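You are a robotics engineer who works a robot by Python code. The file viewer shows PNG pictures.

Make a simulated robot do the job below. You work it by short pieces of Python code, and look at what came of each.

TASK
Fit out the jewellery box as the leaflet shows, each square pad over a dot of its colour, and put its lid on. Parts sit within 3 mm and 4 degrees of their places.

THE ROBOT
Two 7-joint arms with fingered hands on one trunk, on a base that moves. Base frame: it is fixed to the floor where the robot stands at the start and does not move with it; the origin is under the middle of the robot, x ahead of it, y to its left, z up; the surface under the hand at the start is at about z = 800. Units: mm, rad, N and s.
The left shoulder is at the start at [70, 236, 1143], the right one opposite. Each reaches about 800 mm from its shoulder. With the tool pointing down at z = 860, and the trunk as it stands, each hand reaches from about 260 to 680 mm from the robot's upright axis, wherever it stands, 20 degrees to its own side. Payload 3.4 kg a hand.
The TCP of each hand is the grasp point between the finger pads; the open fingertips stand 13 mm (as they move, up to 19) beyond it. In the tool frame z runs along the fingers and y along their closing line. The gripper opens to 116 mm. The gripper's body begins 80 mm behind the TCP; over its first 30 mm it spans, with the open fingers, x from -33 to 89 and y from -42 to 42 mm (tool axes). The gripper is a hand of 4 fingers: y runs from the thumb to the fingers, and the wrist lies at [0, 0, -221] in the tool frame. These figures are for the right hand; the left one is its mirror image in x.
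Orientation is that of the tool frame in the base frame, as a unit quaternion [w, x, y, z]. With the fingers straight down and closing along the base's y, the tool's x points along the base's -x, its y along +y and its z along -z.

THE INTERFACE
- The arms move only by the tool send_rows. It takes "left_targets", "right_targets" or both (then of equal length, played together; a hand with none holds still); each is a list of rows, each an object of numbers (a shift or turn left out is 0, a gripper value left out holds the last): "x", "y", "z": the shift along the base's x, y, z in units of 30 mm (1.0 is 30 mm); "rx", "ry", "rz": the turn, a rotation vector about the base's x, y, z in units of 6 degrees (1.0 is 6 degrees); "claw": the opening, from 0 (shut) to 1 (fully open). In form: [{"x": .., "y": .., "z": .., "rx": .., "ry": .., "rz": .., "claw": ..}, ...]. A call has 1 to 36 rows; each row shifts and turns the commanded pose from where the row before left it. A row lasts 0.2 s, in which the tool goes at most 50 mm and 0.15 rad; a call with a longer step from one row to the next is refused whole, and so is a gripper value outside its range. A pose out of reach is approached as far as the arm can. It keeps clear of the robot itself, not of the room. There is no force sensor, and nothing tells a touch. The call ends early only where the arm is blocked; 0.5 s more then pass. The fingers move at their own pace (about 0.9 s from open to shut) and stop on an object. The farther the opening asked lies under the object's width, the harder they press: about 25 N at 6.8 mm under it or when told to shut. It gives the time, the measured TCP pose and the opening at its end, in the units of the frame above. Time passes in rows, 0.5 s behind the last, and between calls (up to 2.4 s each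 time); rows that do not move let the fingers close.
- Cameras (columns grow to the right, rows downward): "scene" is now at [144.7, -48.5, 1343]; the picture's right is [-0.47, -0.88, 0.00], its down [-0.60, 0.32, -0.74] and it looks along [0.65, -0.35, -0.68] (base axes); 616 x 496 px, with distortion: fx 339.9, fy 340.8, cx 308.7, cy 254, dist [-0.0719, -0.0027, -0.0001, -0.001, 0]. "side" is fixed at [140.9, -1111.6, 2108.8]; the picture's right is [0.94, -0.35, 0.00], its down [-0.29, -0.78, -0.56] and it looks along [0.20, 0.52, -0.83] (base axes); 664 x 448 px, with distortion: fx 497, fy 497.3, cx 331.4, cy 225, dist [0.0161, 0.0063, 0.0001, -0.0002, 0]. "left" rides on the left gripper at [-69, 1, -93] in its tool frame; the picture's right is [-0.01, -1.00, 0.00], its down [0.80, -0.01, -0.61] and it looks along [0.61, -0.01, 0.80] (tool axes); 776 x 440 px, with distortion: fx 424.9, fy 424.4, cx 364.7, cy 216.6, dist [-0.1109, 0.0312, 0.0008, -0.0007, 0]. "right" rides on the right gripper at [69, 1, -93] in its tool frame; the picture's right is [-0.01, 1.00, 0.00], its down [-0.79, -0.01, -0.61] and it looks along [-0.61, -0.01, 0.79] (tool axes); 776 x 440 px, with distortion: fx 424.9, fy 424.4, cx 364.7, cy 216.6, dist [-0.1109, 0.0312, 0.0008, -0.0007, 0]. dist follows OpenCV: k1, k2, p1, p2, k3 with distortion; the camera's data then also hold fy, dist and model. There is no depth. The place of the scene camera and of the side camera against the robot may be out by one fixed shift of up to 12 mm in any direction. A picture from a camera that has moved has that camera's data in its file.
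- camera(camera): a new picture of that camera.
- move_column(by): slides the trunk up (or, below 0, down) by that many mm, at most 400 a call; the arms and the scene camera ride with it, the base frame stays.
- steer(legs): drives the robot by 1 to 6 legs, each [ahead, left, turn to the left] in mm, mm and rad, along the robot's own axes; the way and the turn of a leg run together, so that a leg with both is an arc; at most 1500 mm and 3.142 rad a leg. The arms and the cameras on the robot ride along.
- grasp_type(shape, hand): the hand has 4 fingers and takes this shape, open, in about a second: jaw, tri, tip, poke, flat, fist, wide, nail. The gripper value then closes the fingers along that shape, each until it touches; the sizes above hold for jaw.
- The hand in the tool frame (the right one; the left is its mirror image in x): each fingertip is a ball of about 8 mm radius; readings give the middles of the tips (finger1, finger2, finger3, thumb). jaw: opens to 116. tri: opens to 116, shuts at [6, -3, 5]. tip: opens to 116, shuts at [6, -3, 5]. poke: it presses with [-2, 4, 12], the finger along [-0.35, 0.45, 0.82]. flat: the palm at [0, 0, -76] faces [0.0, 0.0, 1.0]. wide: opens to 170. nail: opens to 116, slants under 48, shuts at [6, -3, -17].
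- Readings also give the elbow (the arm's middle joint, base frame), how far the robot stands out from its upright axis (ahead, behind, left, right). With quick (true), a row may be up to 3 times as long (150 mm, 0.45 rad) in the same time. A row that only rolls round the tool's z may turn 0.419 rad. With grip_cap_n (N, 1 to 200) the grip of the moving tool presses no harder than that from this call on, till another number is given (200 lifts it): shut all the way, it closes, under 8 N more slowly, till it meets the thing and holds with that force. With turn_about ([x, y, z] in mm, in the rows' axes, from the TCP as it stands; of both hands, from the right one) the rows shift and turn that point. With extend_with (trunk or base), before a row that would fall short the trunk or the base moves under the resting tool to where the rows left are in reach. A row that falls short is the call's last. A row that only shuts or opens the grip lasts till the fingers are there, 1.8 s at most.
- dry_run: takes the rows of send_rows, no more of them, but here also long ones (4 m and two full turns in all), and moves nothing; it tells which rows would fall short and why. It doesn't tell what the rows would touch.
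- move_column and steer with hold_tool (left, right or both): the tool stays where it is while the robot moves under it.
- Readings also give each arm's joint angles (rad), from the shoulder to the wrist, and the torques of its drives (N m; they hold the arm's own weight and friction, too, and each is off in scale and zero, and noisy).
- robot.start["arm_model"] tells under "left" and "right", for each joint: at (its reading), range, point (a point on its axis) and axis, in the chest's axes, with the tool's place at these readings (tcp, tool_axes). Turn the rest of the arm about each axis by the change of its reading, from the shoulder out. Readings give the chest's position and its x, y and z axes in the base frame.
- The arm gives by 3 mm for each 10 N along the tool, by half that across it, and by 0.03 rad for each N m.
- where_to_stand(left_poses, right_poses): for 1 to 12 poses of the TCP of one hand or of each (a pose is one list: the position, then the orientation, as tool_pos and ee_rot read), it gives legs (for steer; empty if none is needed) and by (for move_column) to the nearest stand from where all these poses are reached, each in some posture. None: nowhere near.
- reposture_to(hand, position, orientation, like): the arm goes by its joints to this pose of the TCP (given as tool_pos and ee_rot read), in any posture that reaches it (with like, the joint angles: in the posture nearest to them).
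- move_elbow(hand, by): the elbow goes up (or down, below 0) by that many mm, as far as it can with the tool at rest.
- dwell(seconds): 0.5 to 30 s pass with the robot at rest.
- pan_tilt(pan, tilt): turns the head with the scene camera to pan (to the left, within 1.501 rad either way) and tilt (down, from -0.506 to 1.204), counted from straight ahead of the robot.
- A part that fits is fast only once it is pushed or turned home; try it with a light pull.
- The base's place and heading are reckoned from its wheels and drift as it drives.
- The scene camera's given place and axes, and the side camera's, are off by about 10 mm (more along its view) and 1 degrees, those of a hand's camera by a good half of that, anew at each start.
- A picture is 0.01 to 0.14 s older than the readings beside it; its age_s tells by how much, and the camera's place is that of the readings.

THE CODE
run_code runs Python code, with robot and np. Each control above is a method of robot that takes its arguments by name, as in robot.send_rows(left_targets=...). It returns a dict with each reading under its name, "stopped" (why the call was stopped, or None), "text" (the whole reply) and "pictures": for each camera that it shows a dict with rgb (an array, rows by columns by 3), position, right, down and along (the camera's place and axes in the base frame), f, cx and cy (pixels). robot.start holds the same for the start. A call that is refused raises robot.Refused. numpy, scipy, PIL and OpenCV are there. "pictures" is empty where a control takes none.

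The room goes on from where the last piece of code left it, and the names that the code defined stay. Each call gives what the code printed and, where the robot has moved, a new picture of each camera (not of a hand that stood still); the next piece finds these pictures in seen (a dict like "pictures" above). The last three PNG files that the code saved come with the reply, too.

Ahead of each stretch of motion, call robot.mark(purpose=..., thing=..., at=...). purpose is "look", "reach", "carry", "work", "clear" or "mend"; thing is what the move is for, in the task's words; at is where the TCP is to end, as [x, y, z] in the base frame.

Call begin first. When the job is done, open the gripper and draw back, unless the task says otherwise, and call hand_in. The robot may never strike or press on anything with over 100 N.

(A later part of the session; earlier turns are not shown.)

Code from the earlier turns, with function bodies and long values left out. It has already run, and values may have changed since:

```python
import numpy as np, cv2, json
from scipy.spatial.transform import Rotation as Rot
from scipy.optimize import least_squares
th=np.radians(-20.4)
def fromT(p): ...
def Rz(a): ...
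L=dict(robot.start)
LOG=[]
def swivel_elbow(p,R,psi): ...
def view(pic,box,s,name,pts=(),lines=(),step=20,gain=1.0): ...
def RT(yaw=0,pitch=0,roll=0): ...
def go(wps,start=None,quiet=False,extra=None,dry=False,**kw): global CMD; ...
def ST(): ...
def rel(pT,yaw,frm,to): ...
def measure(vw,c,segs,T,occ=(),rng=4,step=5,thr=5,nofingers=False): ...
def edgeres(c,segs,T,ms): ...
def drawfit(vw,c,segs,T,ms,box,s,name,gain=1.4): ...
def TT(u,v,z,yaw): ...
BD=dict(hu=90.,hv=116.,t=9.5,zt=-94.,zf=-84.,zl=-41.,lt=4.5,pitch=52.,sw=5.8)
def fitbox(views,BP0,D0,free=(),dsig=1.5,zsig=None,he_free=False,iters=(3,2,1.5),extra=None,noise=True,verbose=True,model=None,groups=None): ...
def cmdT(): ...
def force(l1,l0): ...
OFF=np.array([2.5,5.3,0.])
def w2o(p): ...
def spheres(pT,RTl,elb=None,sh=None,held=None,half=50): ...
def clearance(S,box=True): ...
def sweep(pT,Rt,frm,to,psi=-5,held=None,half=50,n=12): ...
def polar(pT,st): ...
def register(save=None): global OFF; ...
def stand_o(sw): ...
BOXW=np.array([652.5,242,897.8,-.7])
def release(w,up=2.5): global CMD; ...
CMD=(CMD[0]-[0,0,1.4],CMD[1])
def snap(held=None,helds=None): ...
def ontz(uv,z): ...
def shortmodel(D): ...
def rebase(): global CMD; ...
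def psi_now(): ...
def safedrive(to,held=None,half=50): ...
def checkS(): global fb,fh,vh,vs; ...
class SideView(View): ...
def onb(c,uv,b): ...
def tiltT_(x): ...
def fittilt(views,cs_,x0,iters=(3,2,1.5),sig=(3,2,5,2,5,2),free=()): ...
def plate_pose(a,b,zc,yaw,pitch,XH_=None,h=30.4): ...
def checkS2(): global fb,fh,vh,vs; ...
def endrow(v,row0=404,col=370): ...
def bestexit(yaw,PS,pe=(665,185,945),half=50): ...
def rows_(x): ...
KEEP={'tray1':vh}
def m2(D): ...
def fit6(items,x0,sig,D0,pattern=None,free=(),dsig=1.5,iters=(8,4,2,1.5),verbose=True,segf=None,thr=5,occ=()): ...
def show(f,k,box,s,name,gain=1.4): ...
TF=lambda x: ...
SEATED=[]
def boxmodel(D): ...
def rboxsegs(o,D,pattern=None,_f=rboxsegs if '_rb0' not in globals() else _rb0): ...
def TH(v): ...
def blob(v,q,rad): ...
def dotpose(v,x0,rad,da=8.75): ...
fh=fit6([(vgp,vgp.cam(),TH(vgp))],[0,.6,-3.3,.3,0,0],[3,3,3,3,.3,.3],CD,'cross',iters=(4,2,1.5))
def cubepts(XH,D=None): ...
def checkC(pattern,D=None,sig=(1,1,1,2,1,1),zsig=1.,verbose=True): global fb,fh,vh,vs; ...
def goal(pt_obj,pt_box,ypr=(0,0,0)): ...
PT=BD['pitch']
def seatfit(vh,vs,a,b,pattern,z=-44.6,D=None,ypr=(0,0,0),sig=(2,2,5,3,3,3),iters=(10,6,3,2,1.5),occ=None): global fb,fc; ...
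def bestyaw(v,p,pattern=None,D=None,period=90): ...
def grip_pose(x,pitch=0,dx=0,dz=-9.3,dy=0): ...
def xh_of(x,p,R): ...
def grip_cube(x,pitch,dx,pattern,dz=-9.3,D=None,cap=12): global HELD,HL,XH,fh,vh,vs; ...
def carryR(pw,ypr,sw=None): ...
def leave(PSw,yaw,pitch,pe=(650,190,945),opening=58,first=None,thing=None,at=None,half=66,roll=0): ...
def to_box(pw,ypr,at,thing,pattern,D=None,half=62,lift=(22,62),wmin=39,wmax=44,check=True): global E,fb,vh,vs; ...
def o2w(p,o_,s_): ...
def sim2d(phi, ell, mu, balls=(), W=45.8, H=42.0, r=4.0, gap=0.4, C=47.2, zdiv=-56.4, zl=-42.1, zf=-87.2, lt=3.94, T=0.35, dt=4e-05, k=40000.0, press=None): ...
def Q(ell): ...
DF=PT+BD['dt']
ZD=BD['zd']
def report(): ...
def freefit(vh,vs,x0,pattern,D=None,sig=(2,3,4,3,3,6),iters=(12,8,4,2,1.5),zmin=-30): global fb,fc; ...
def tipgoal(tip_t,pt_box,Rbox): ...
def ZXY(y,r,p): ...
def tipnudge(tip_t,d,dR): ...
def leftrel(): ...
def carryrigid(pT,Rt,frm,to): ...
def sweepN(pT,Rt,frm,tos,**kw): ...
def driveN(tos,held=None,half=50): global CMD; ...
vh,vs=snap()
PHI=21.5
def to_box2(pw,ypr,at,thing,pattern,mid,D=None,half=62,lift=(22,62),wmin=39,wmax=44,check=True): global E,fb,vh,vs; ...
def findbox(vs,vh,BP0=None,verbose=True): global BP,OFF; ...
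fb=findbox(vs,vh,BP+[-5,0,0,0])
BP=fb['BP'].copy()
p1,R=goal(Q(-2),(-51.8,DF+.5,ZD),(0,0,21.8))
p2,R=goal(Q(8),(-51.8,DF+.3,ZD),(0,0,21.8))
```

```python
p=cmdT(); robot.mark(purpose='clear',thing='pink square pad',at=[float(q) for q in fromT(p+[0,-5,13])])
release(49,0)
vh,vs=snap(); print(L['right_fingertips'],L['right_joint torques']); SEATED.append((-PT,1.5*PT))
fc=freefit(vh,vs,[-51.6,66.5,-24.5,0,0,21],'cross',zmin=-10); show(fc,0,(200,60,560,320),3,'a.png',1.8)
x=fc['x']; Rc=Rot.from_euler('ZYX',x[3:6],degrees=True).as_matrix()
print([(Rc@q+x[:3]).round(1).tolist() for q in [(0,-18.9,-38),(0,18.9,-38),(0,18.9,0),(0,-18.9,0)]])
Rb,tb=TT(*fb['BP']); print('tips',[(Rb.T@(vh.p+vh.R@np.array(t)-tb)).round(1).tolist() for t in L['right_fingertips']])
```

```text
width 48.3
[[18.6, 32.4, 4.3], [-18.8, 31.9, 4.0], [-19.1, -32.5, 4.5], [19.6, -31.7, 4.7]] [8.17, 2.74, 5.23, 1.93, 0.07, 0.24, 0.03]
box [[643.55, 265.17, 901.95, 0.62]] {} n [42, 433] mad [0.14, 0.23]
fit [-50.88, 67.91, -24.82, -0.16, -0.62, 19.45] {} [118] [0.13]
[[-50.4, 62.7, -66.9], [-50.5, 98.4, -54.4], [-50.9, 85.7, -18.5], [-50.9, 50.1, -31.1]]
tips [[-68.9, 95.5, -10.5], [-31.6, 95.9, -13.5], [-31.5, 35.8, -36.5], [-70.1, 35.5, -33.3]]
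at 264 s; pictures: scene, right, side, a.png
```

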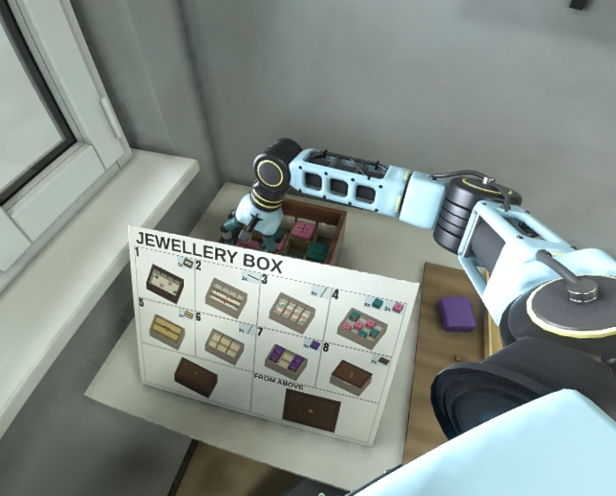

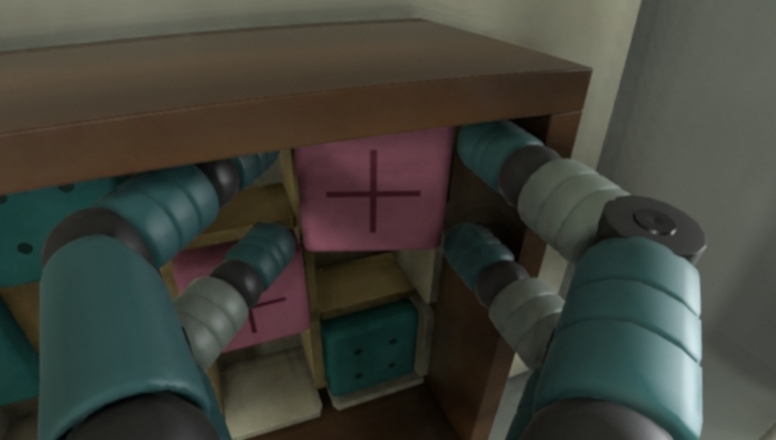

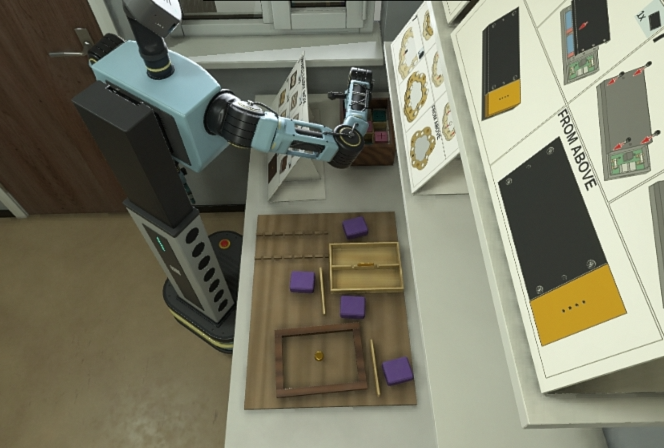

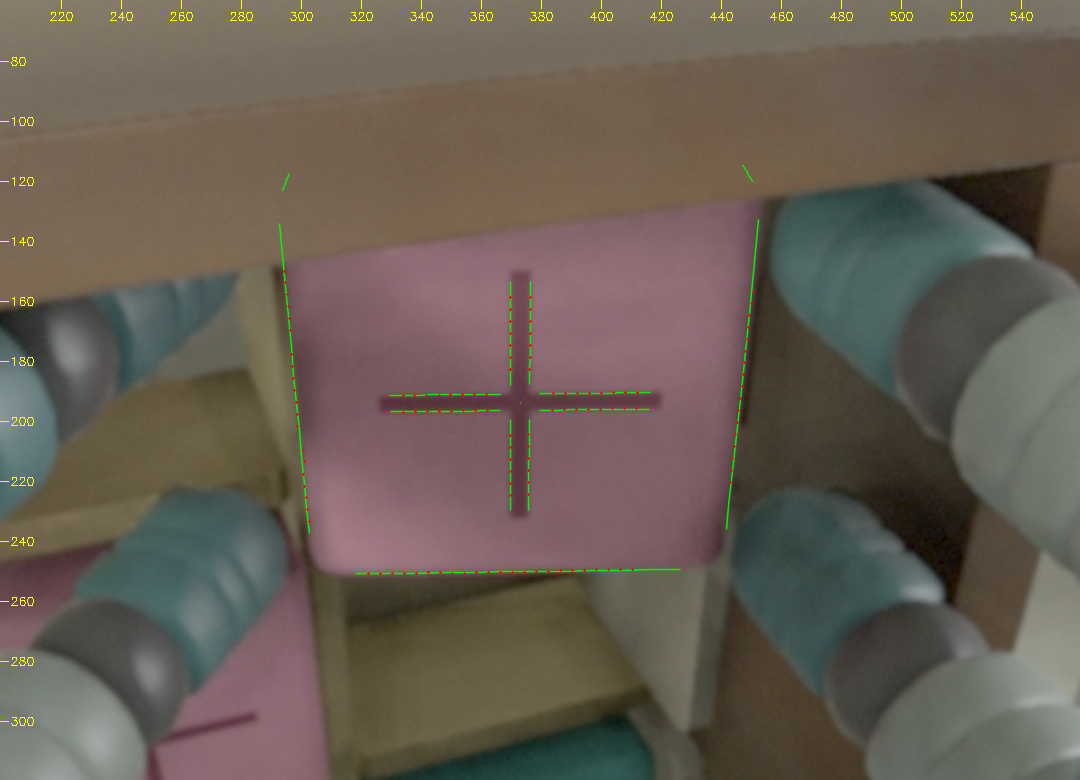

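```python
BP=fb['BP'].copy(); F1=(19,32.4,4.8)
def armclear(pT,Rt,psi=None):
    s=ST(); zc=L['chest position'][2]; Rb_=Rz(np.radians(s[2])); c=np.array([s[0],s[1],zc]); RTl=Rz(-th)@Rt
    e=swivel_elbow(Rb_.T@(np.array(pT)-c),Rb_.T@RTl,np.radians(psi_now() if psi is None else psi))
    S_=spheres(np.array(pT),RTl,Rb_@e+c,Rb_@[67,-236,0]+c); S_=[(p_-(w2o([469,-12,1067])-[469+OFF[0],-12+OFF[1],1067]),r) for p_,r in S_]
    return (Rb_@e+c).round(),{k:round(v) for k,v in clearance(S_,False).items()}
W_=[tipgoal(F1,(-68,92,-.5),ZXY(0,19,5))+(12,),tipgoal(F1,(-51.5,77.5,-7.5),ZXY(0,10,5))+(12,),tipgoal(F1,(-51.5,79.3,-12),ZXY(0,10,5))+(5,),tipgoal(F1,(-51.5,84.5,-16.5),ZXY(0,10,5))+(4,),tipgoal(F1,(-51.5,86,-21.5),ZXY(0,9,5))+(4,)]
print(armclear(cmdT(),CMD[1]),armclear(*W_[-1][:2]))
assert armclear(*W_[-1][:2])[1]['leaf']>20
robot.mark(purpose='work',thing='pink square pad',at=[float(q) for q in fromT(W_[-1][0])])
go(W_,blend=3,w=.09)
vh,vs=snap(); print(L['right_joint torques'])
fc=seatfit(vh,vs,-PT,1.5*PT,'cross',z=-45.4,sig=(2,2,5,3,2,2)); show(fc,0,(250,20,610,300),3,'a.png',1.8)
```

```text
(array([ 555.,  -48., 1113.]), {'leaf': 46, 'wall': 173, 'shelf': 132}) (array([ 551.,   -9., 1123.]), {'leaf': 35, 'wall': 154, 'shelf': 125})
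t 266.4 right T [610.6 318.1 875.6] ypr [1.4 5.1 8.8] w 48.8 elbowT [ 551.9  -11.  1120.1] q [1.007, 0.721, -1.068, 1.234, 1.264, -1.396, -0.208] base [66.2, -31.1, 0.625] chest z 1225.8
  err [-0.2 -0.2 -2.9] tips [[18.6, 32.4, 4.3], [-18.8, 31.9, 4.0], [-19.1, -32.5, 4.5], [19.6, -31.7, 4.7]]
[8.55, 1.8, 4.76, 1.7, 0.02, 0.14, 0.03]
box [[643.64, 264.18, 901.09, 0.61]] {} n [56, 288] mad [0.22, 0.27]
fit [-51.64, 78.3, -43.44, 0.18, 0.56, 0.7] {} [82] [0.08]
at 266 s; pictures: scene, right, side, a.png
```

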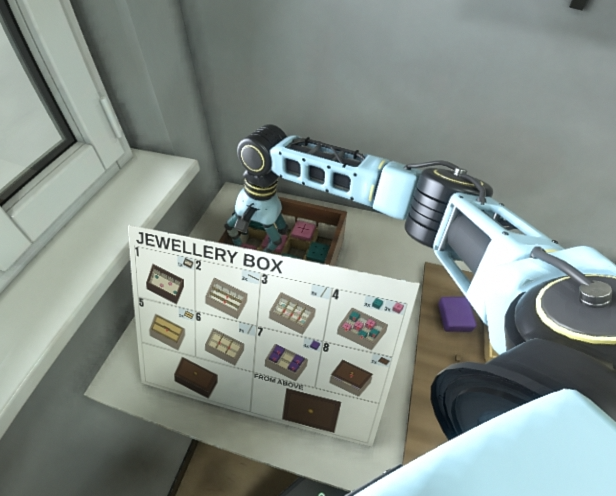

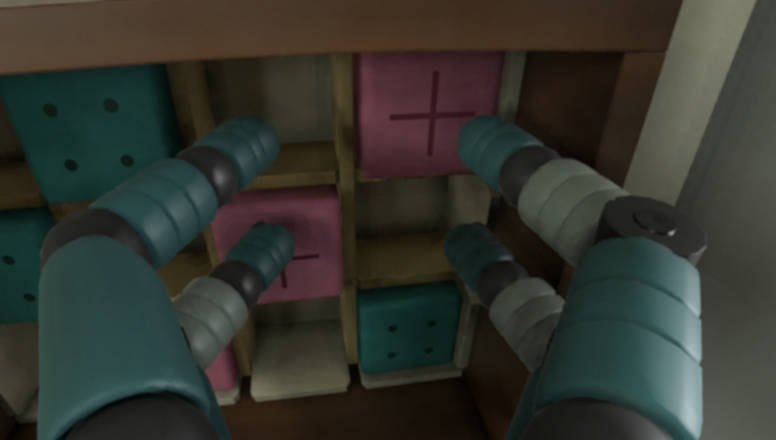

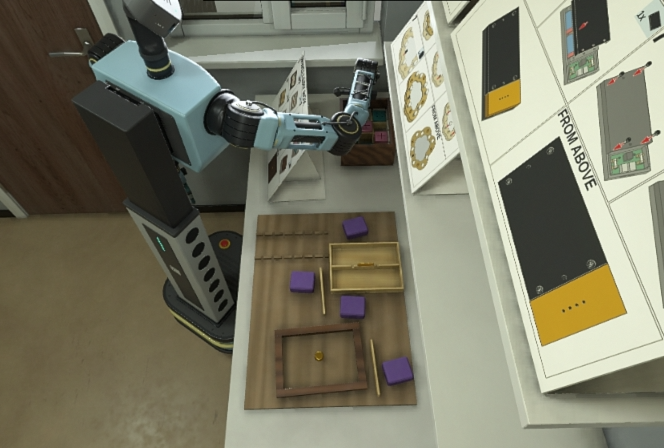

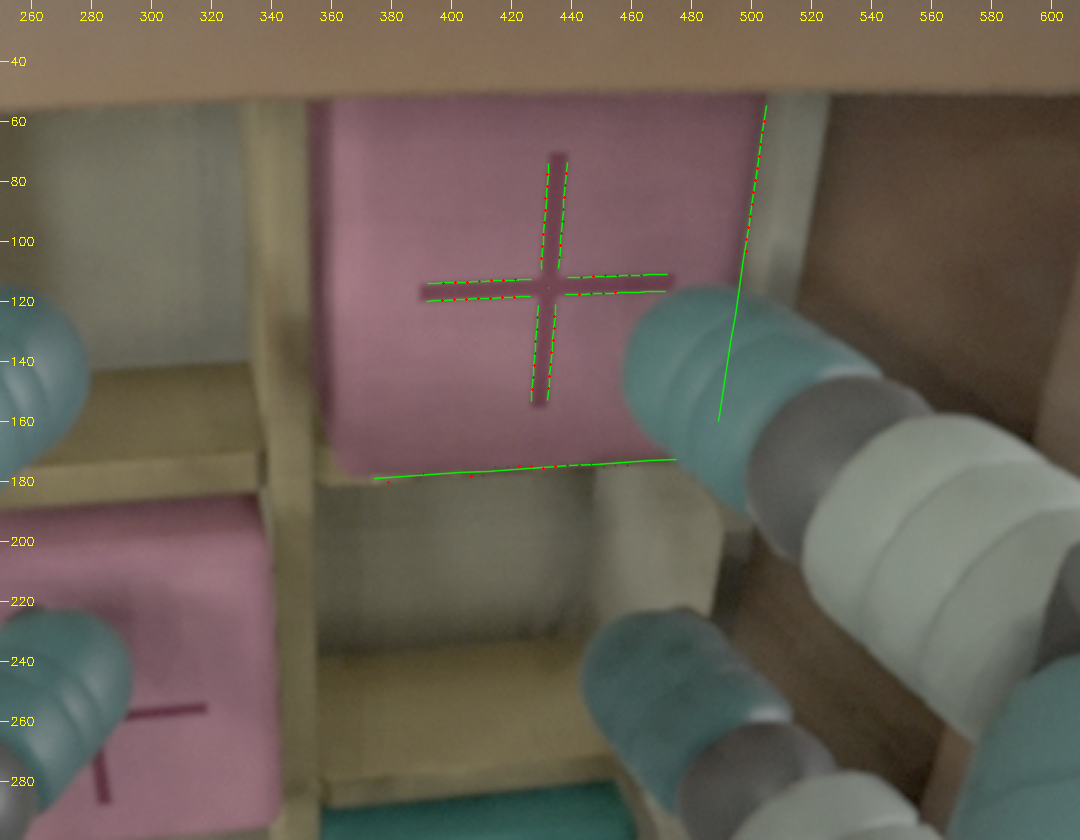

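```python
BP=fb['BP'].copy(); p=cmdT(); pe=np.array([622,262,950.])
robot.mark(purpose='clear',thing='pink square pad',at=[float(q) for q in fromT(pe)])
go([(p+[1,-6,18],None,14),(p+[4,-20,50],None,30),(pe,RT(8,3),36)],blend=18,claw=24/116,claw_at=(.35,1),grip_cap_n=200)
vh,vs=snap(); KEEP['six']=vh; KEEP['six_s']=vs
for a,b,pat in[(0,PT/2,'cross'),(PT,-PT/2,'cross'),(-PT,1.5*PT,'cross'),(0,-1.5*PT,'dots'),(-PT,-PT/2,'dots'),(PT,1.5*PT,'dots')]:
    fc=seatfit(vh,vs,a,b,pat,z=-45.4,sig=(1,1,5,2,1,1),iters=(5,3,2,1.5))
view(vh.pic,(0,0,776,440),2,'a.png',gain=1.6); view(vs.pic,(200,160,380,280),6,'b.png',gain=1.4);
```

```text
t 268.0 right T [623.1 260.4 946.6] ypr [ 8.   3.2 -0.2] w 23.4 elbowT [ 565.7  -34.7 1148.5] q [1.105, 0.852, -1.056, 1.41, 1.3, -1.684, -0.262] base [66.2, -31.1, 0.625] chest z 1225.8
  err [ 1.1 -1.6 -3.4] tips [[19.5, 18.2, 4.1], [-19.4, 19.0, 5.0], [-18.9, -19.2, 5.0], [18.8, -19.4, 5.1]]
box [[643.78, 265.19, 900.75, 0.63]] {} n [86, 376] mad [0.41, 0.26]
fit [0.08, 26.08, -44.28, 0.14, -0.02, -0.02] {} [14] [0.24]
box [[643.78, 265.19, 900.75, 0.63]] {} n [86, 376] mad [0.41, 0.26]
fit [52.41, -26.42, -45.59, 0.01, 0.02, 0.03] {} [23] [0.13]
box [[643.78, 265.19, 900.75, 0.63]] {} n [86, 376] mad [0.41, 0.26]
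fit [-51.53, 78.39, -44.12, 0.57, 1.08, 1.47] {} [73] [0.25]
box [[643.78, 265.19, 900.75, 0.63]] {} n [86, 376] mad [0.41, 0.26]
fit [-0.0, -78.32, -44.59, -0.09, -0.01, -0.02] {} [16] [0.06]
box [[643.78, 265.19, 900.75, 0.63]] {} n [86, 376] mad [0.41, 0.26]
fit [-51.29, -26.57, -45.92, 0.14, -0.02, 0.06] {} [62] [0.12]
box [[643.78, 265.19, 900.75, 0.63]] {} n [86, 376] mad [0.41, 0.26]
fit [52.16, 78.26, -45.2, 0.08, -0.01, 0.0] {} [4] [0.12]
at 268 s; pictures: scene, right, side, a.png, b.png
```

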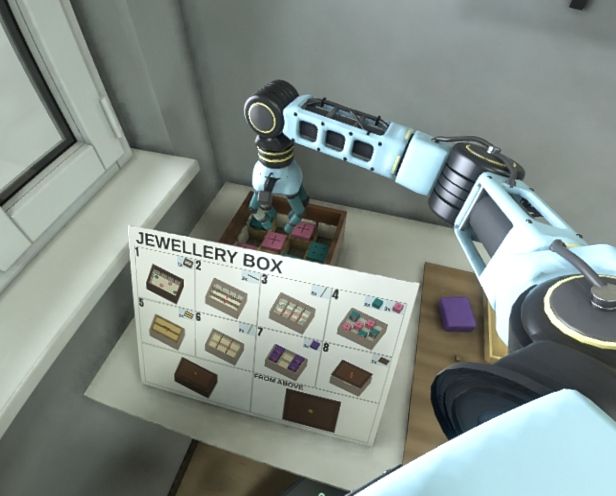

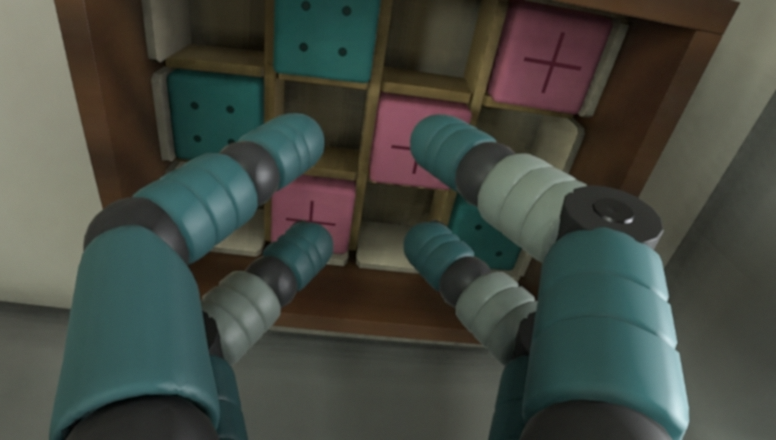

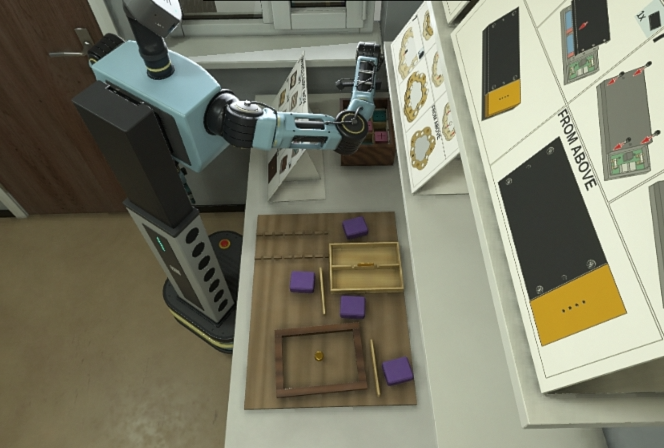

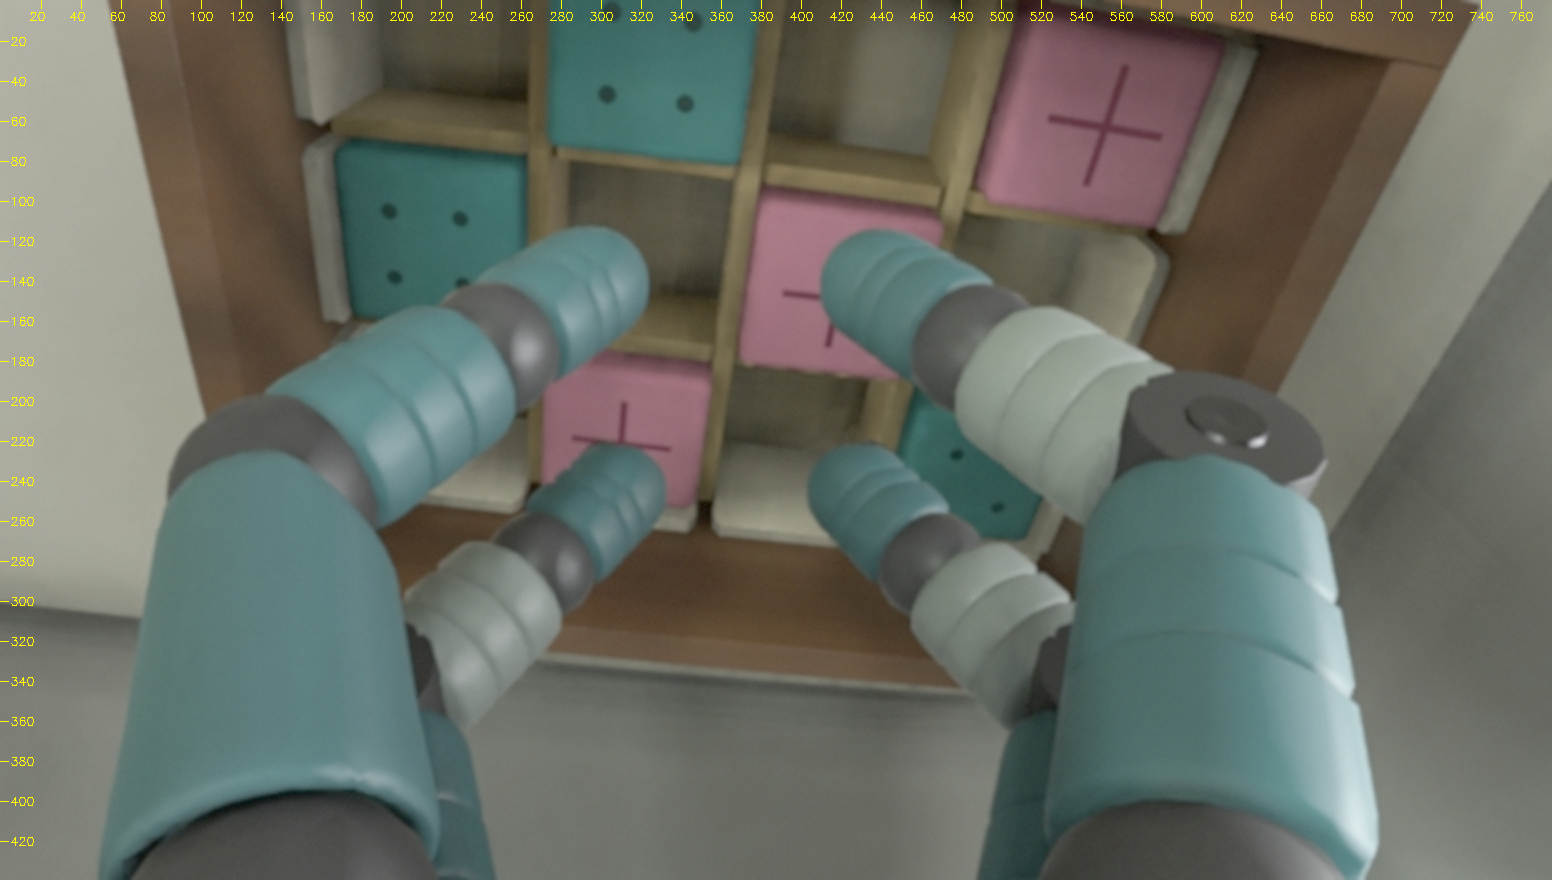

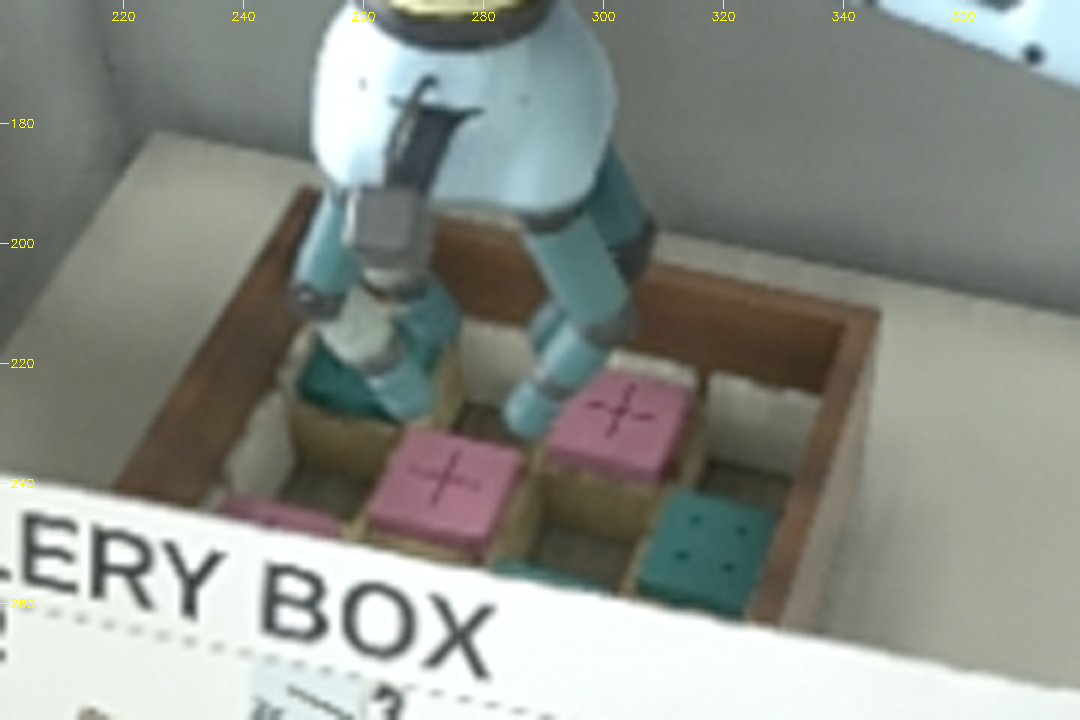

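```python
BP=fb['BP'].copy()
view(KEEP['tray1'].pic,(380,0,776,280),4,'a.png',gain=1.2)
view(KEEP['far_s'].pic,(175,220,305,345),9,'b.png',gain=1.1)
view(KEEP['board_s'].pic,(310,205,440,315),9,'c.png',gain=1.1);
```

```text
at 268 s; pictures: a.png, b.png, c.png
```

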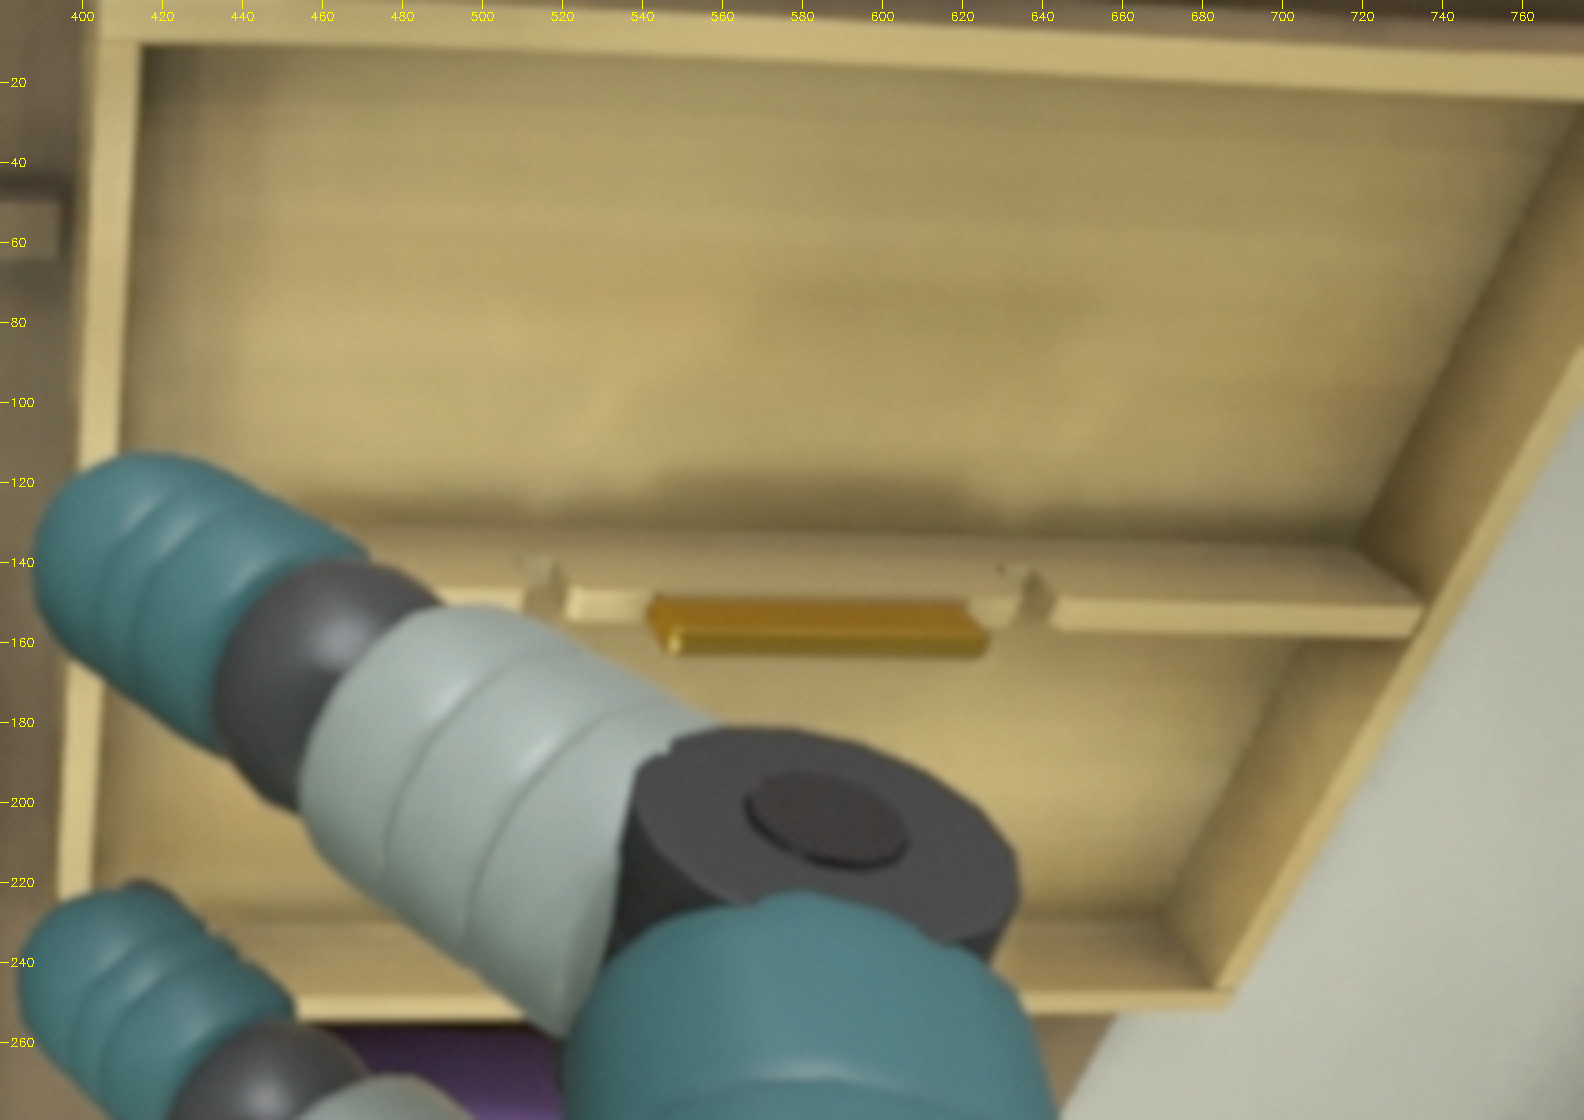

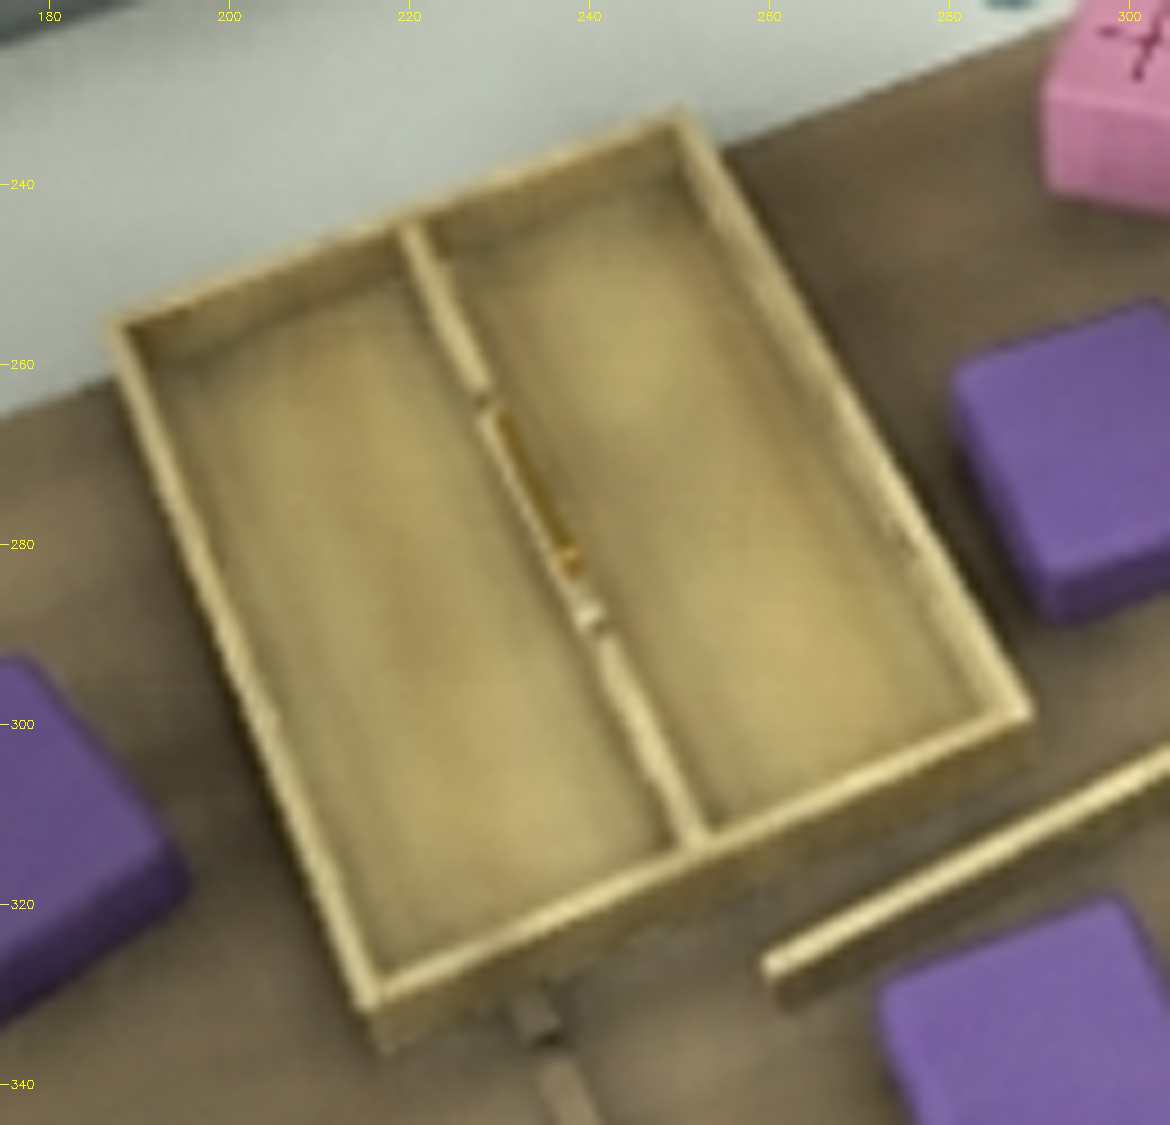

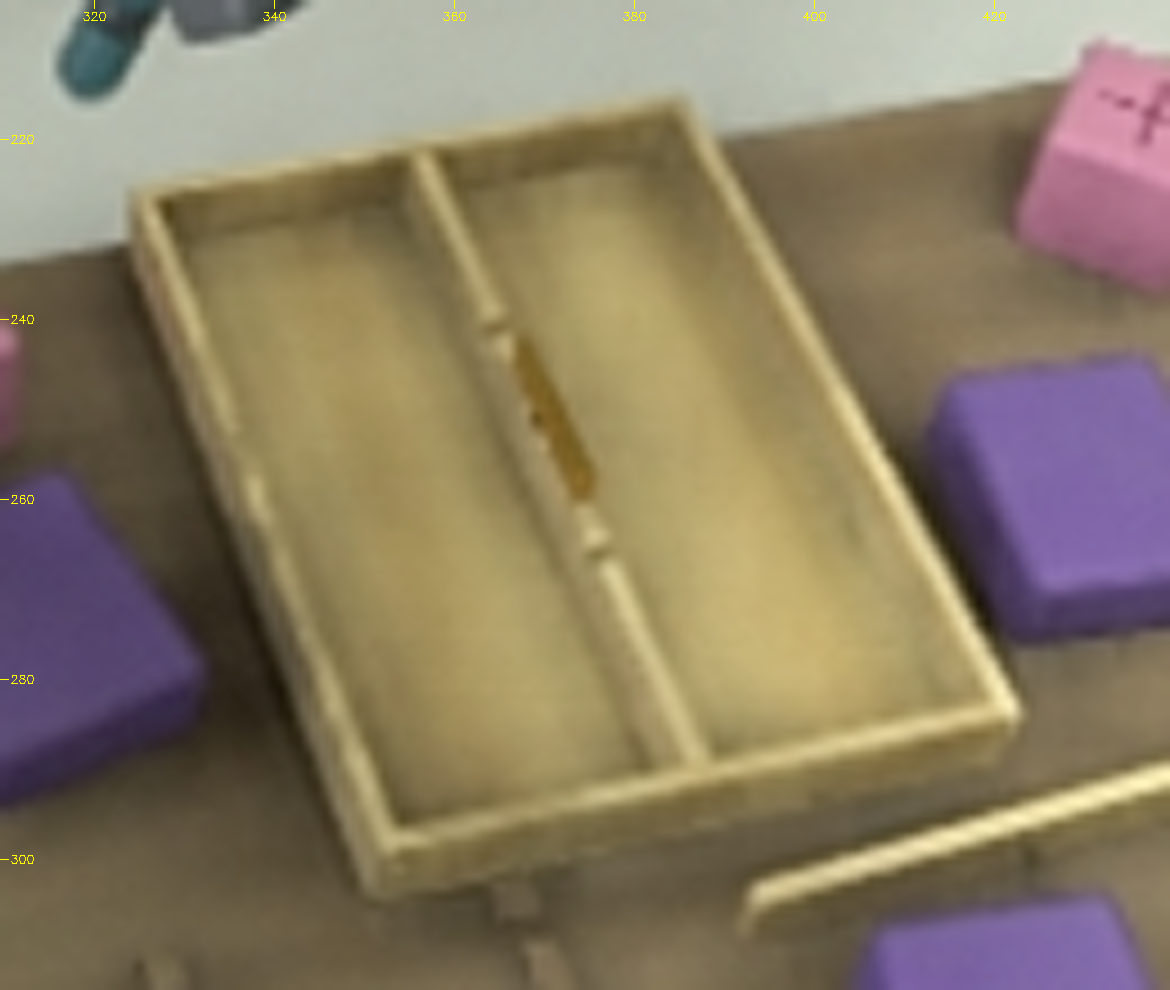

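```python
TD=dict(hl=104.8,hw=78.6,t=5.,h=25.,fl=20.5,rt=2.5,nb=35.,nw=4.2,gl=21.5,gt=2.2,gh=12.)
def traysegs(o,D,floor=True):
    hl,hw,t,h,fl,rt,nb,nw,gl,gt,gh=[D[k] for k in('hl','hw','t','h','fl','rt','nb','nw','gl','gt','gh')]; il,iw=hl-t,hw-t; S=[]
    occ=[((-hl,-hw,-h),(-il,hw,0)),((il,-hw,-h),(hl,hw,0)),((-hl,-hw,-h),(hl,-iw,0)),((-hl,iw,-h),(hl,hw,0)),((-hl,-hw,-h),(hl,hw,-fl)),((-il,-rt,-fl),(il,rt,0)),((-gl,-gt,0),(gl,gt,gh))]
    for s in(1,-1):
        S+=[((-hl+2,s*hw,0),(hl-2,s*hw,0),None),((s*hl,-hw+2,0),(s*hl,hw-2,0),None),((-il+2,s*iw,0),(il-2,s*iw,0),(0,s,0))]
        for e in(1,-1):
            S+=[((s*il,e*(rt+2),0),(s*il,e*(iw-2),0),(s,0,0)),((e*(nb+nw+1),s*rt,0),(e*(il-2),s*rt,0),(0,-s,0))]
            S+=[((s*nb+e*nw,-rt,0),(s*nb+e*nw,rt,0),(e,0,0))]
            S+=[((s*hl,e*hw,-1),(s*hl,e*hw,-h+4),None)]
        S+=[((-hl+5,s*hw,-h),(hl-5,s*hw,-h),None),((s*hl,-hw+5,-h),(s*hl,hw-5,-h),None)]
        S+=[((-gl+2,s*gt,gh),(gl-2,s*gt,gh),None),((s*gl,-gt,gh),(s*gl,gt,gh),None),((-gl+2,s*gt,0),(gl-2,s*gt,0),None)]
        S+=[((-il+4,s*iw,-fl),(il-4,s*iw,-fl),None),((-il+4,s*rt,-fl),(il-4,s*rt,-fl),None)]
        for e in(1,-1): S+=[((s*il,e*(rt+4),-fl),(s*il,e*(iw-4),-fl),None)]
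    return S,occ
def fitgen(items,x0,sig,D0,model,free=(),dsig=1.5,iters=(8,4,2,1.5),verbose=True,thr=5,keep=None,unheld=True):
    """items: (view,cam,Tfun); model(D)->(segments,occluders)"""
    n=len(x0); x=np.r_[x0,[D0[k] for k in free]].astype(float); xi=x.copy(); sg=np.r_[sig,np.broadcast_to(dsig,len(free))]
    def DD(x): D=dict(D0); D.update(zip(free,x[n:])); return D
    for rng in iters:
        S,occ=model(DD(x)); MS=[]
        for v,c,Tf in items:
            hold=v.held
            if unheld: v.held=None
            m=measure(v,c,S,Tf(x[:n]),occ,rng=rng*(1 if v.kind=='hand' else .6),step=5 if v.kind=='hand' else 3,thr=thr); v.held=hold
            MS.append([q for q in m if keep is None or keep(S[q[0]],v)])
        def f(x):
            S=model(DD(x))[0]; r=[edgeres(c,S,Tf(x[:n]),m)/(.5 if rng<5 else 1.5) for (v,c,Tf),m in zip(items,MS)]
            r=[np.sign(q)*np.sqrt(np.log1p(q*q)) for q in r]
            return np.concatenate(r+[2*(x-xi)/sg])
        x=least_squares(f,x,x_scale='jac').x
    D=DD(x); S=model(D)[0]
    if verbose: print('fit',x[:n].round(2).tolist(),{k:round(float(D[k]),2) for k in free},[len(m) for m in MS],[round(float(np.median(np.abs(edgeres(c,S,Tf(x[:n]),m)))),2) for (v,c,Tf),m in zip(items,MS) if m])
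    return dict(x=x[:n],D=D,MS=MS,S=[S]*len(items),items=items)
traymodel=lambda D:traysegs(None,D)
vt=KEEP['tray1']
ft=fitgen([(vt,vt.cam(),TF)],[620,-278,834,0],[6,6,1,2],TD,traymodel,iters=(14,8,4,2))
ft=fitgen([(vt,vt.cam(),TF)],ft['x'],[6,6,.3,2],TD,traymodel,free=('hl','hw','t','fl','rt','nb','nw','gl','gt','gh'),dsig=3,iters=(8,5,3,2,1.5))
show(ft,0,(380,0,776,280),4,'a.png',1.1)
```

```text
fit [620.45, -278.3, 833.94, 0.07] {} [419] [0.28]
fit [620.39, -278.43, 833.93, 0.14] {'hl': 104.58, 'hw': 78.68, 't': 4.86, 'fl': 19.42, 'rt': 2.44, 'nb': 35.97, 'nw': 2.95, 'gl': 21.5, 'gt': 0.0, 'gh': 13.45} [411] [0.13]
at 268 s; pictures: a.png
```

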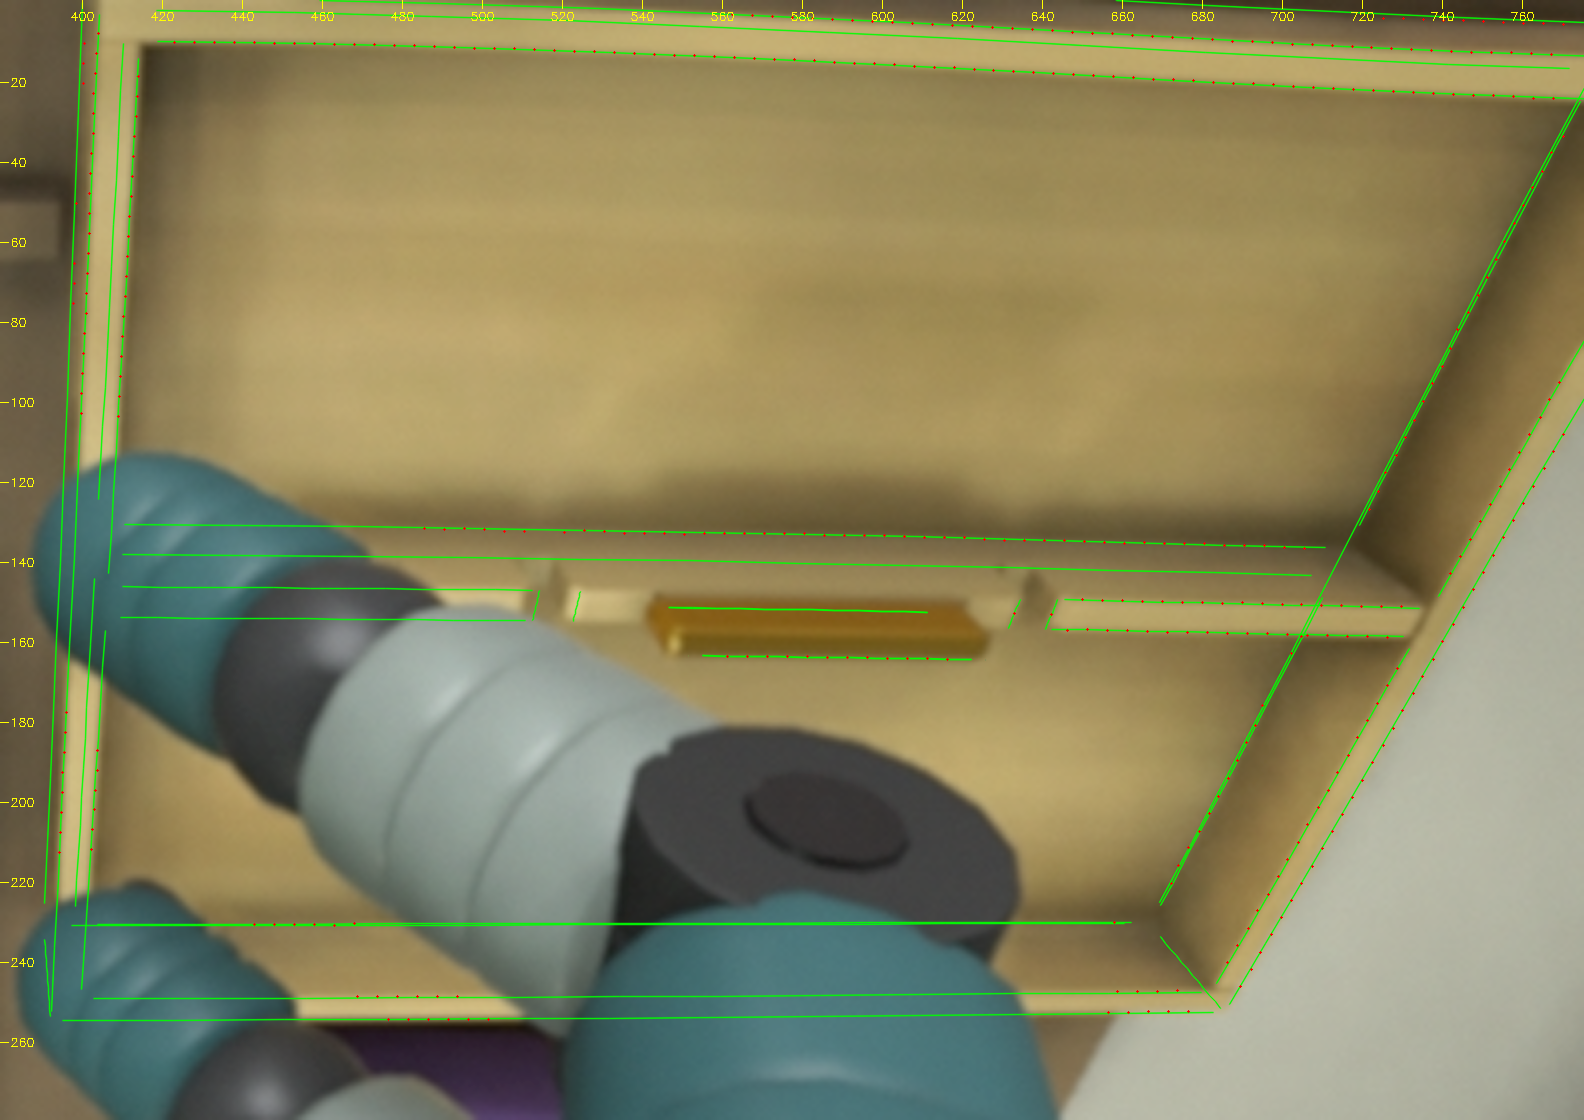

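```python
TD.update(ft['D']); TD.update(gt=2.3,gl=24.5,gh=10.,nw=4.0)
for PSw in([40,-70,19],[30,-80,20],[20,-75,20]):
    PS=stand_o(PSw); print(PSw,polar((625.6,-277.5,835),PSw),rel(cmdT(),8,ST(),PS),sweep(cmdT(),CMD[1],ST(),PS,psi=psi_now(),half=56,n=25))
```

```text
[40, -70, 19] (445, -20) (array([ 639.8, -164.8,  950. ]), np.float64(-27.84905639339043)) {'leaf': 63, 'wall': 106, 'shelf': 61, 'box': 36, 'lowshelf': 34, 'sill': 71}
[30, -80, 20] (452, -20) (array([ 631.6, -164.3,  950. ]), np.float64(-26.84905639339043)) {'leaf': 63, 'wall': 112, 'shelf': 61, 'box': 36, 'lowshelf': 35, 'sill': 81}
[20, -75, 20] (462, -20) (array([ 621.6, -159.3,  950. ]), np.float64(-26.84905639339043)) {'leaf': 63, 'wall': 117, 'shelf': 61, 'box': 36, 'lowshelf': 35, 'sill': 77}
at 268 s; pictures: none, as the robot has not moved
```

```python
robot.mark(purpose='reach',thing='tray',at=[float(q) for q in fromT(w2o([625.6,-277.5,835]))])
safedrive(stand_o([35,-75,20]),half=56)
vs=register()
x0=np.r_[w2o([625.6,-277.5,833]),.1+OFF[2]]
fs=fitgen([(vs,vs.cam(),TF)],x0,[6,6,.3,2],TD,traymodel,iters=(8,5,3,2),keep=lambda s,v:s[0][2]==0 and s[1][2]==0)
x=fs['x']; g=np.r_[x[:2],864]
go([(g+[2,18,36],RT(x[3]),40),(g,RT(x[3]),22)],blend=25,claw=16/116)
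vh,vs=snap(); KEEP['traypre']=vh
ft=fitgen([(vh,vh.cam(),TF)],np.r_[x[:2],834,x[3]],[6,6,1.5,2],TD,traymodel,iters=(14,8,4,2,1.5),keep=lambda s,v:s[0][2]==0 and s[1][2]==0)
show(ft,0,(0,0,776,440),2,'a.png',1.1)
```

```text
sweep {'leaf': 63, 'wall': 109, 'shelf': 61, 'box': 36, 'lowshelf': 35, 'sill': 76}
t 270.2 right T [ 637.5 -163.   946.9] ypr [-27.2   3.2  -0.4] w 23.7 elbowT [ 422.1 -372.  1150. ] q [1.105, 0.85, -1.058, 1.408, 1.299, -1.686, -0.262] base [5.3, -76.1, 0.004] chest z 1225.5
stand [ 31.5 -69.5  20.6]
  err [ 3.4  7.9 -3.1]
OFF [-5.63, 2.75, 1.5, 4.25] 181 mad 0.19
fit [624.87, -260.18, 832.99, 1.51] {} [156] [0.23]
t 272.3 right T [ 624.1 -261.9  860.9] ypr [ 1.5  0.2 -0.4] w 15.7 elbowT [ 378.3 -435.8 1140.7] q [0.885, 1.091, -1.094, 1.491, 1.279, -1.408, -0.88] base [5.3, -76.1, 0.006] chest z 1226.3
  err [-0.7 -1.7 -3.1] tips [[19.0, 15.8, 4.7], [-19.8, 16.5, 3.8], [-19.1, -15.8, 5.2], [19.2, -15.9, 4.2]]
fit [625.2, -258.17, 835.28, 1.44] {} [291] [0.21]
at 272 s; pictures: scene, right, left, side, a.png
```

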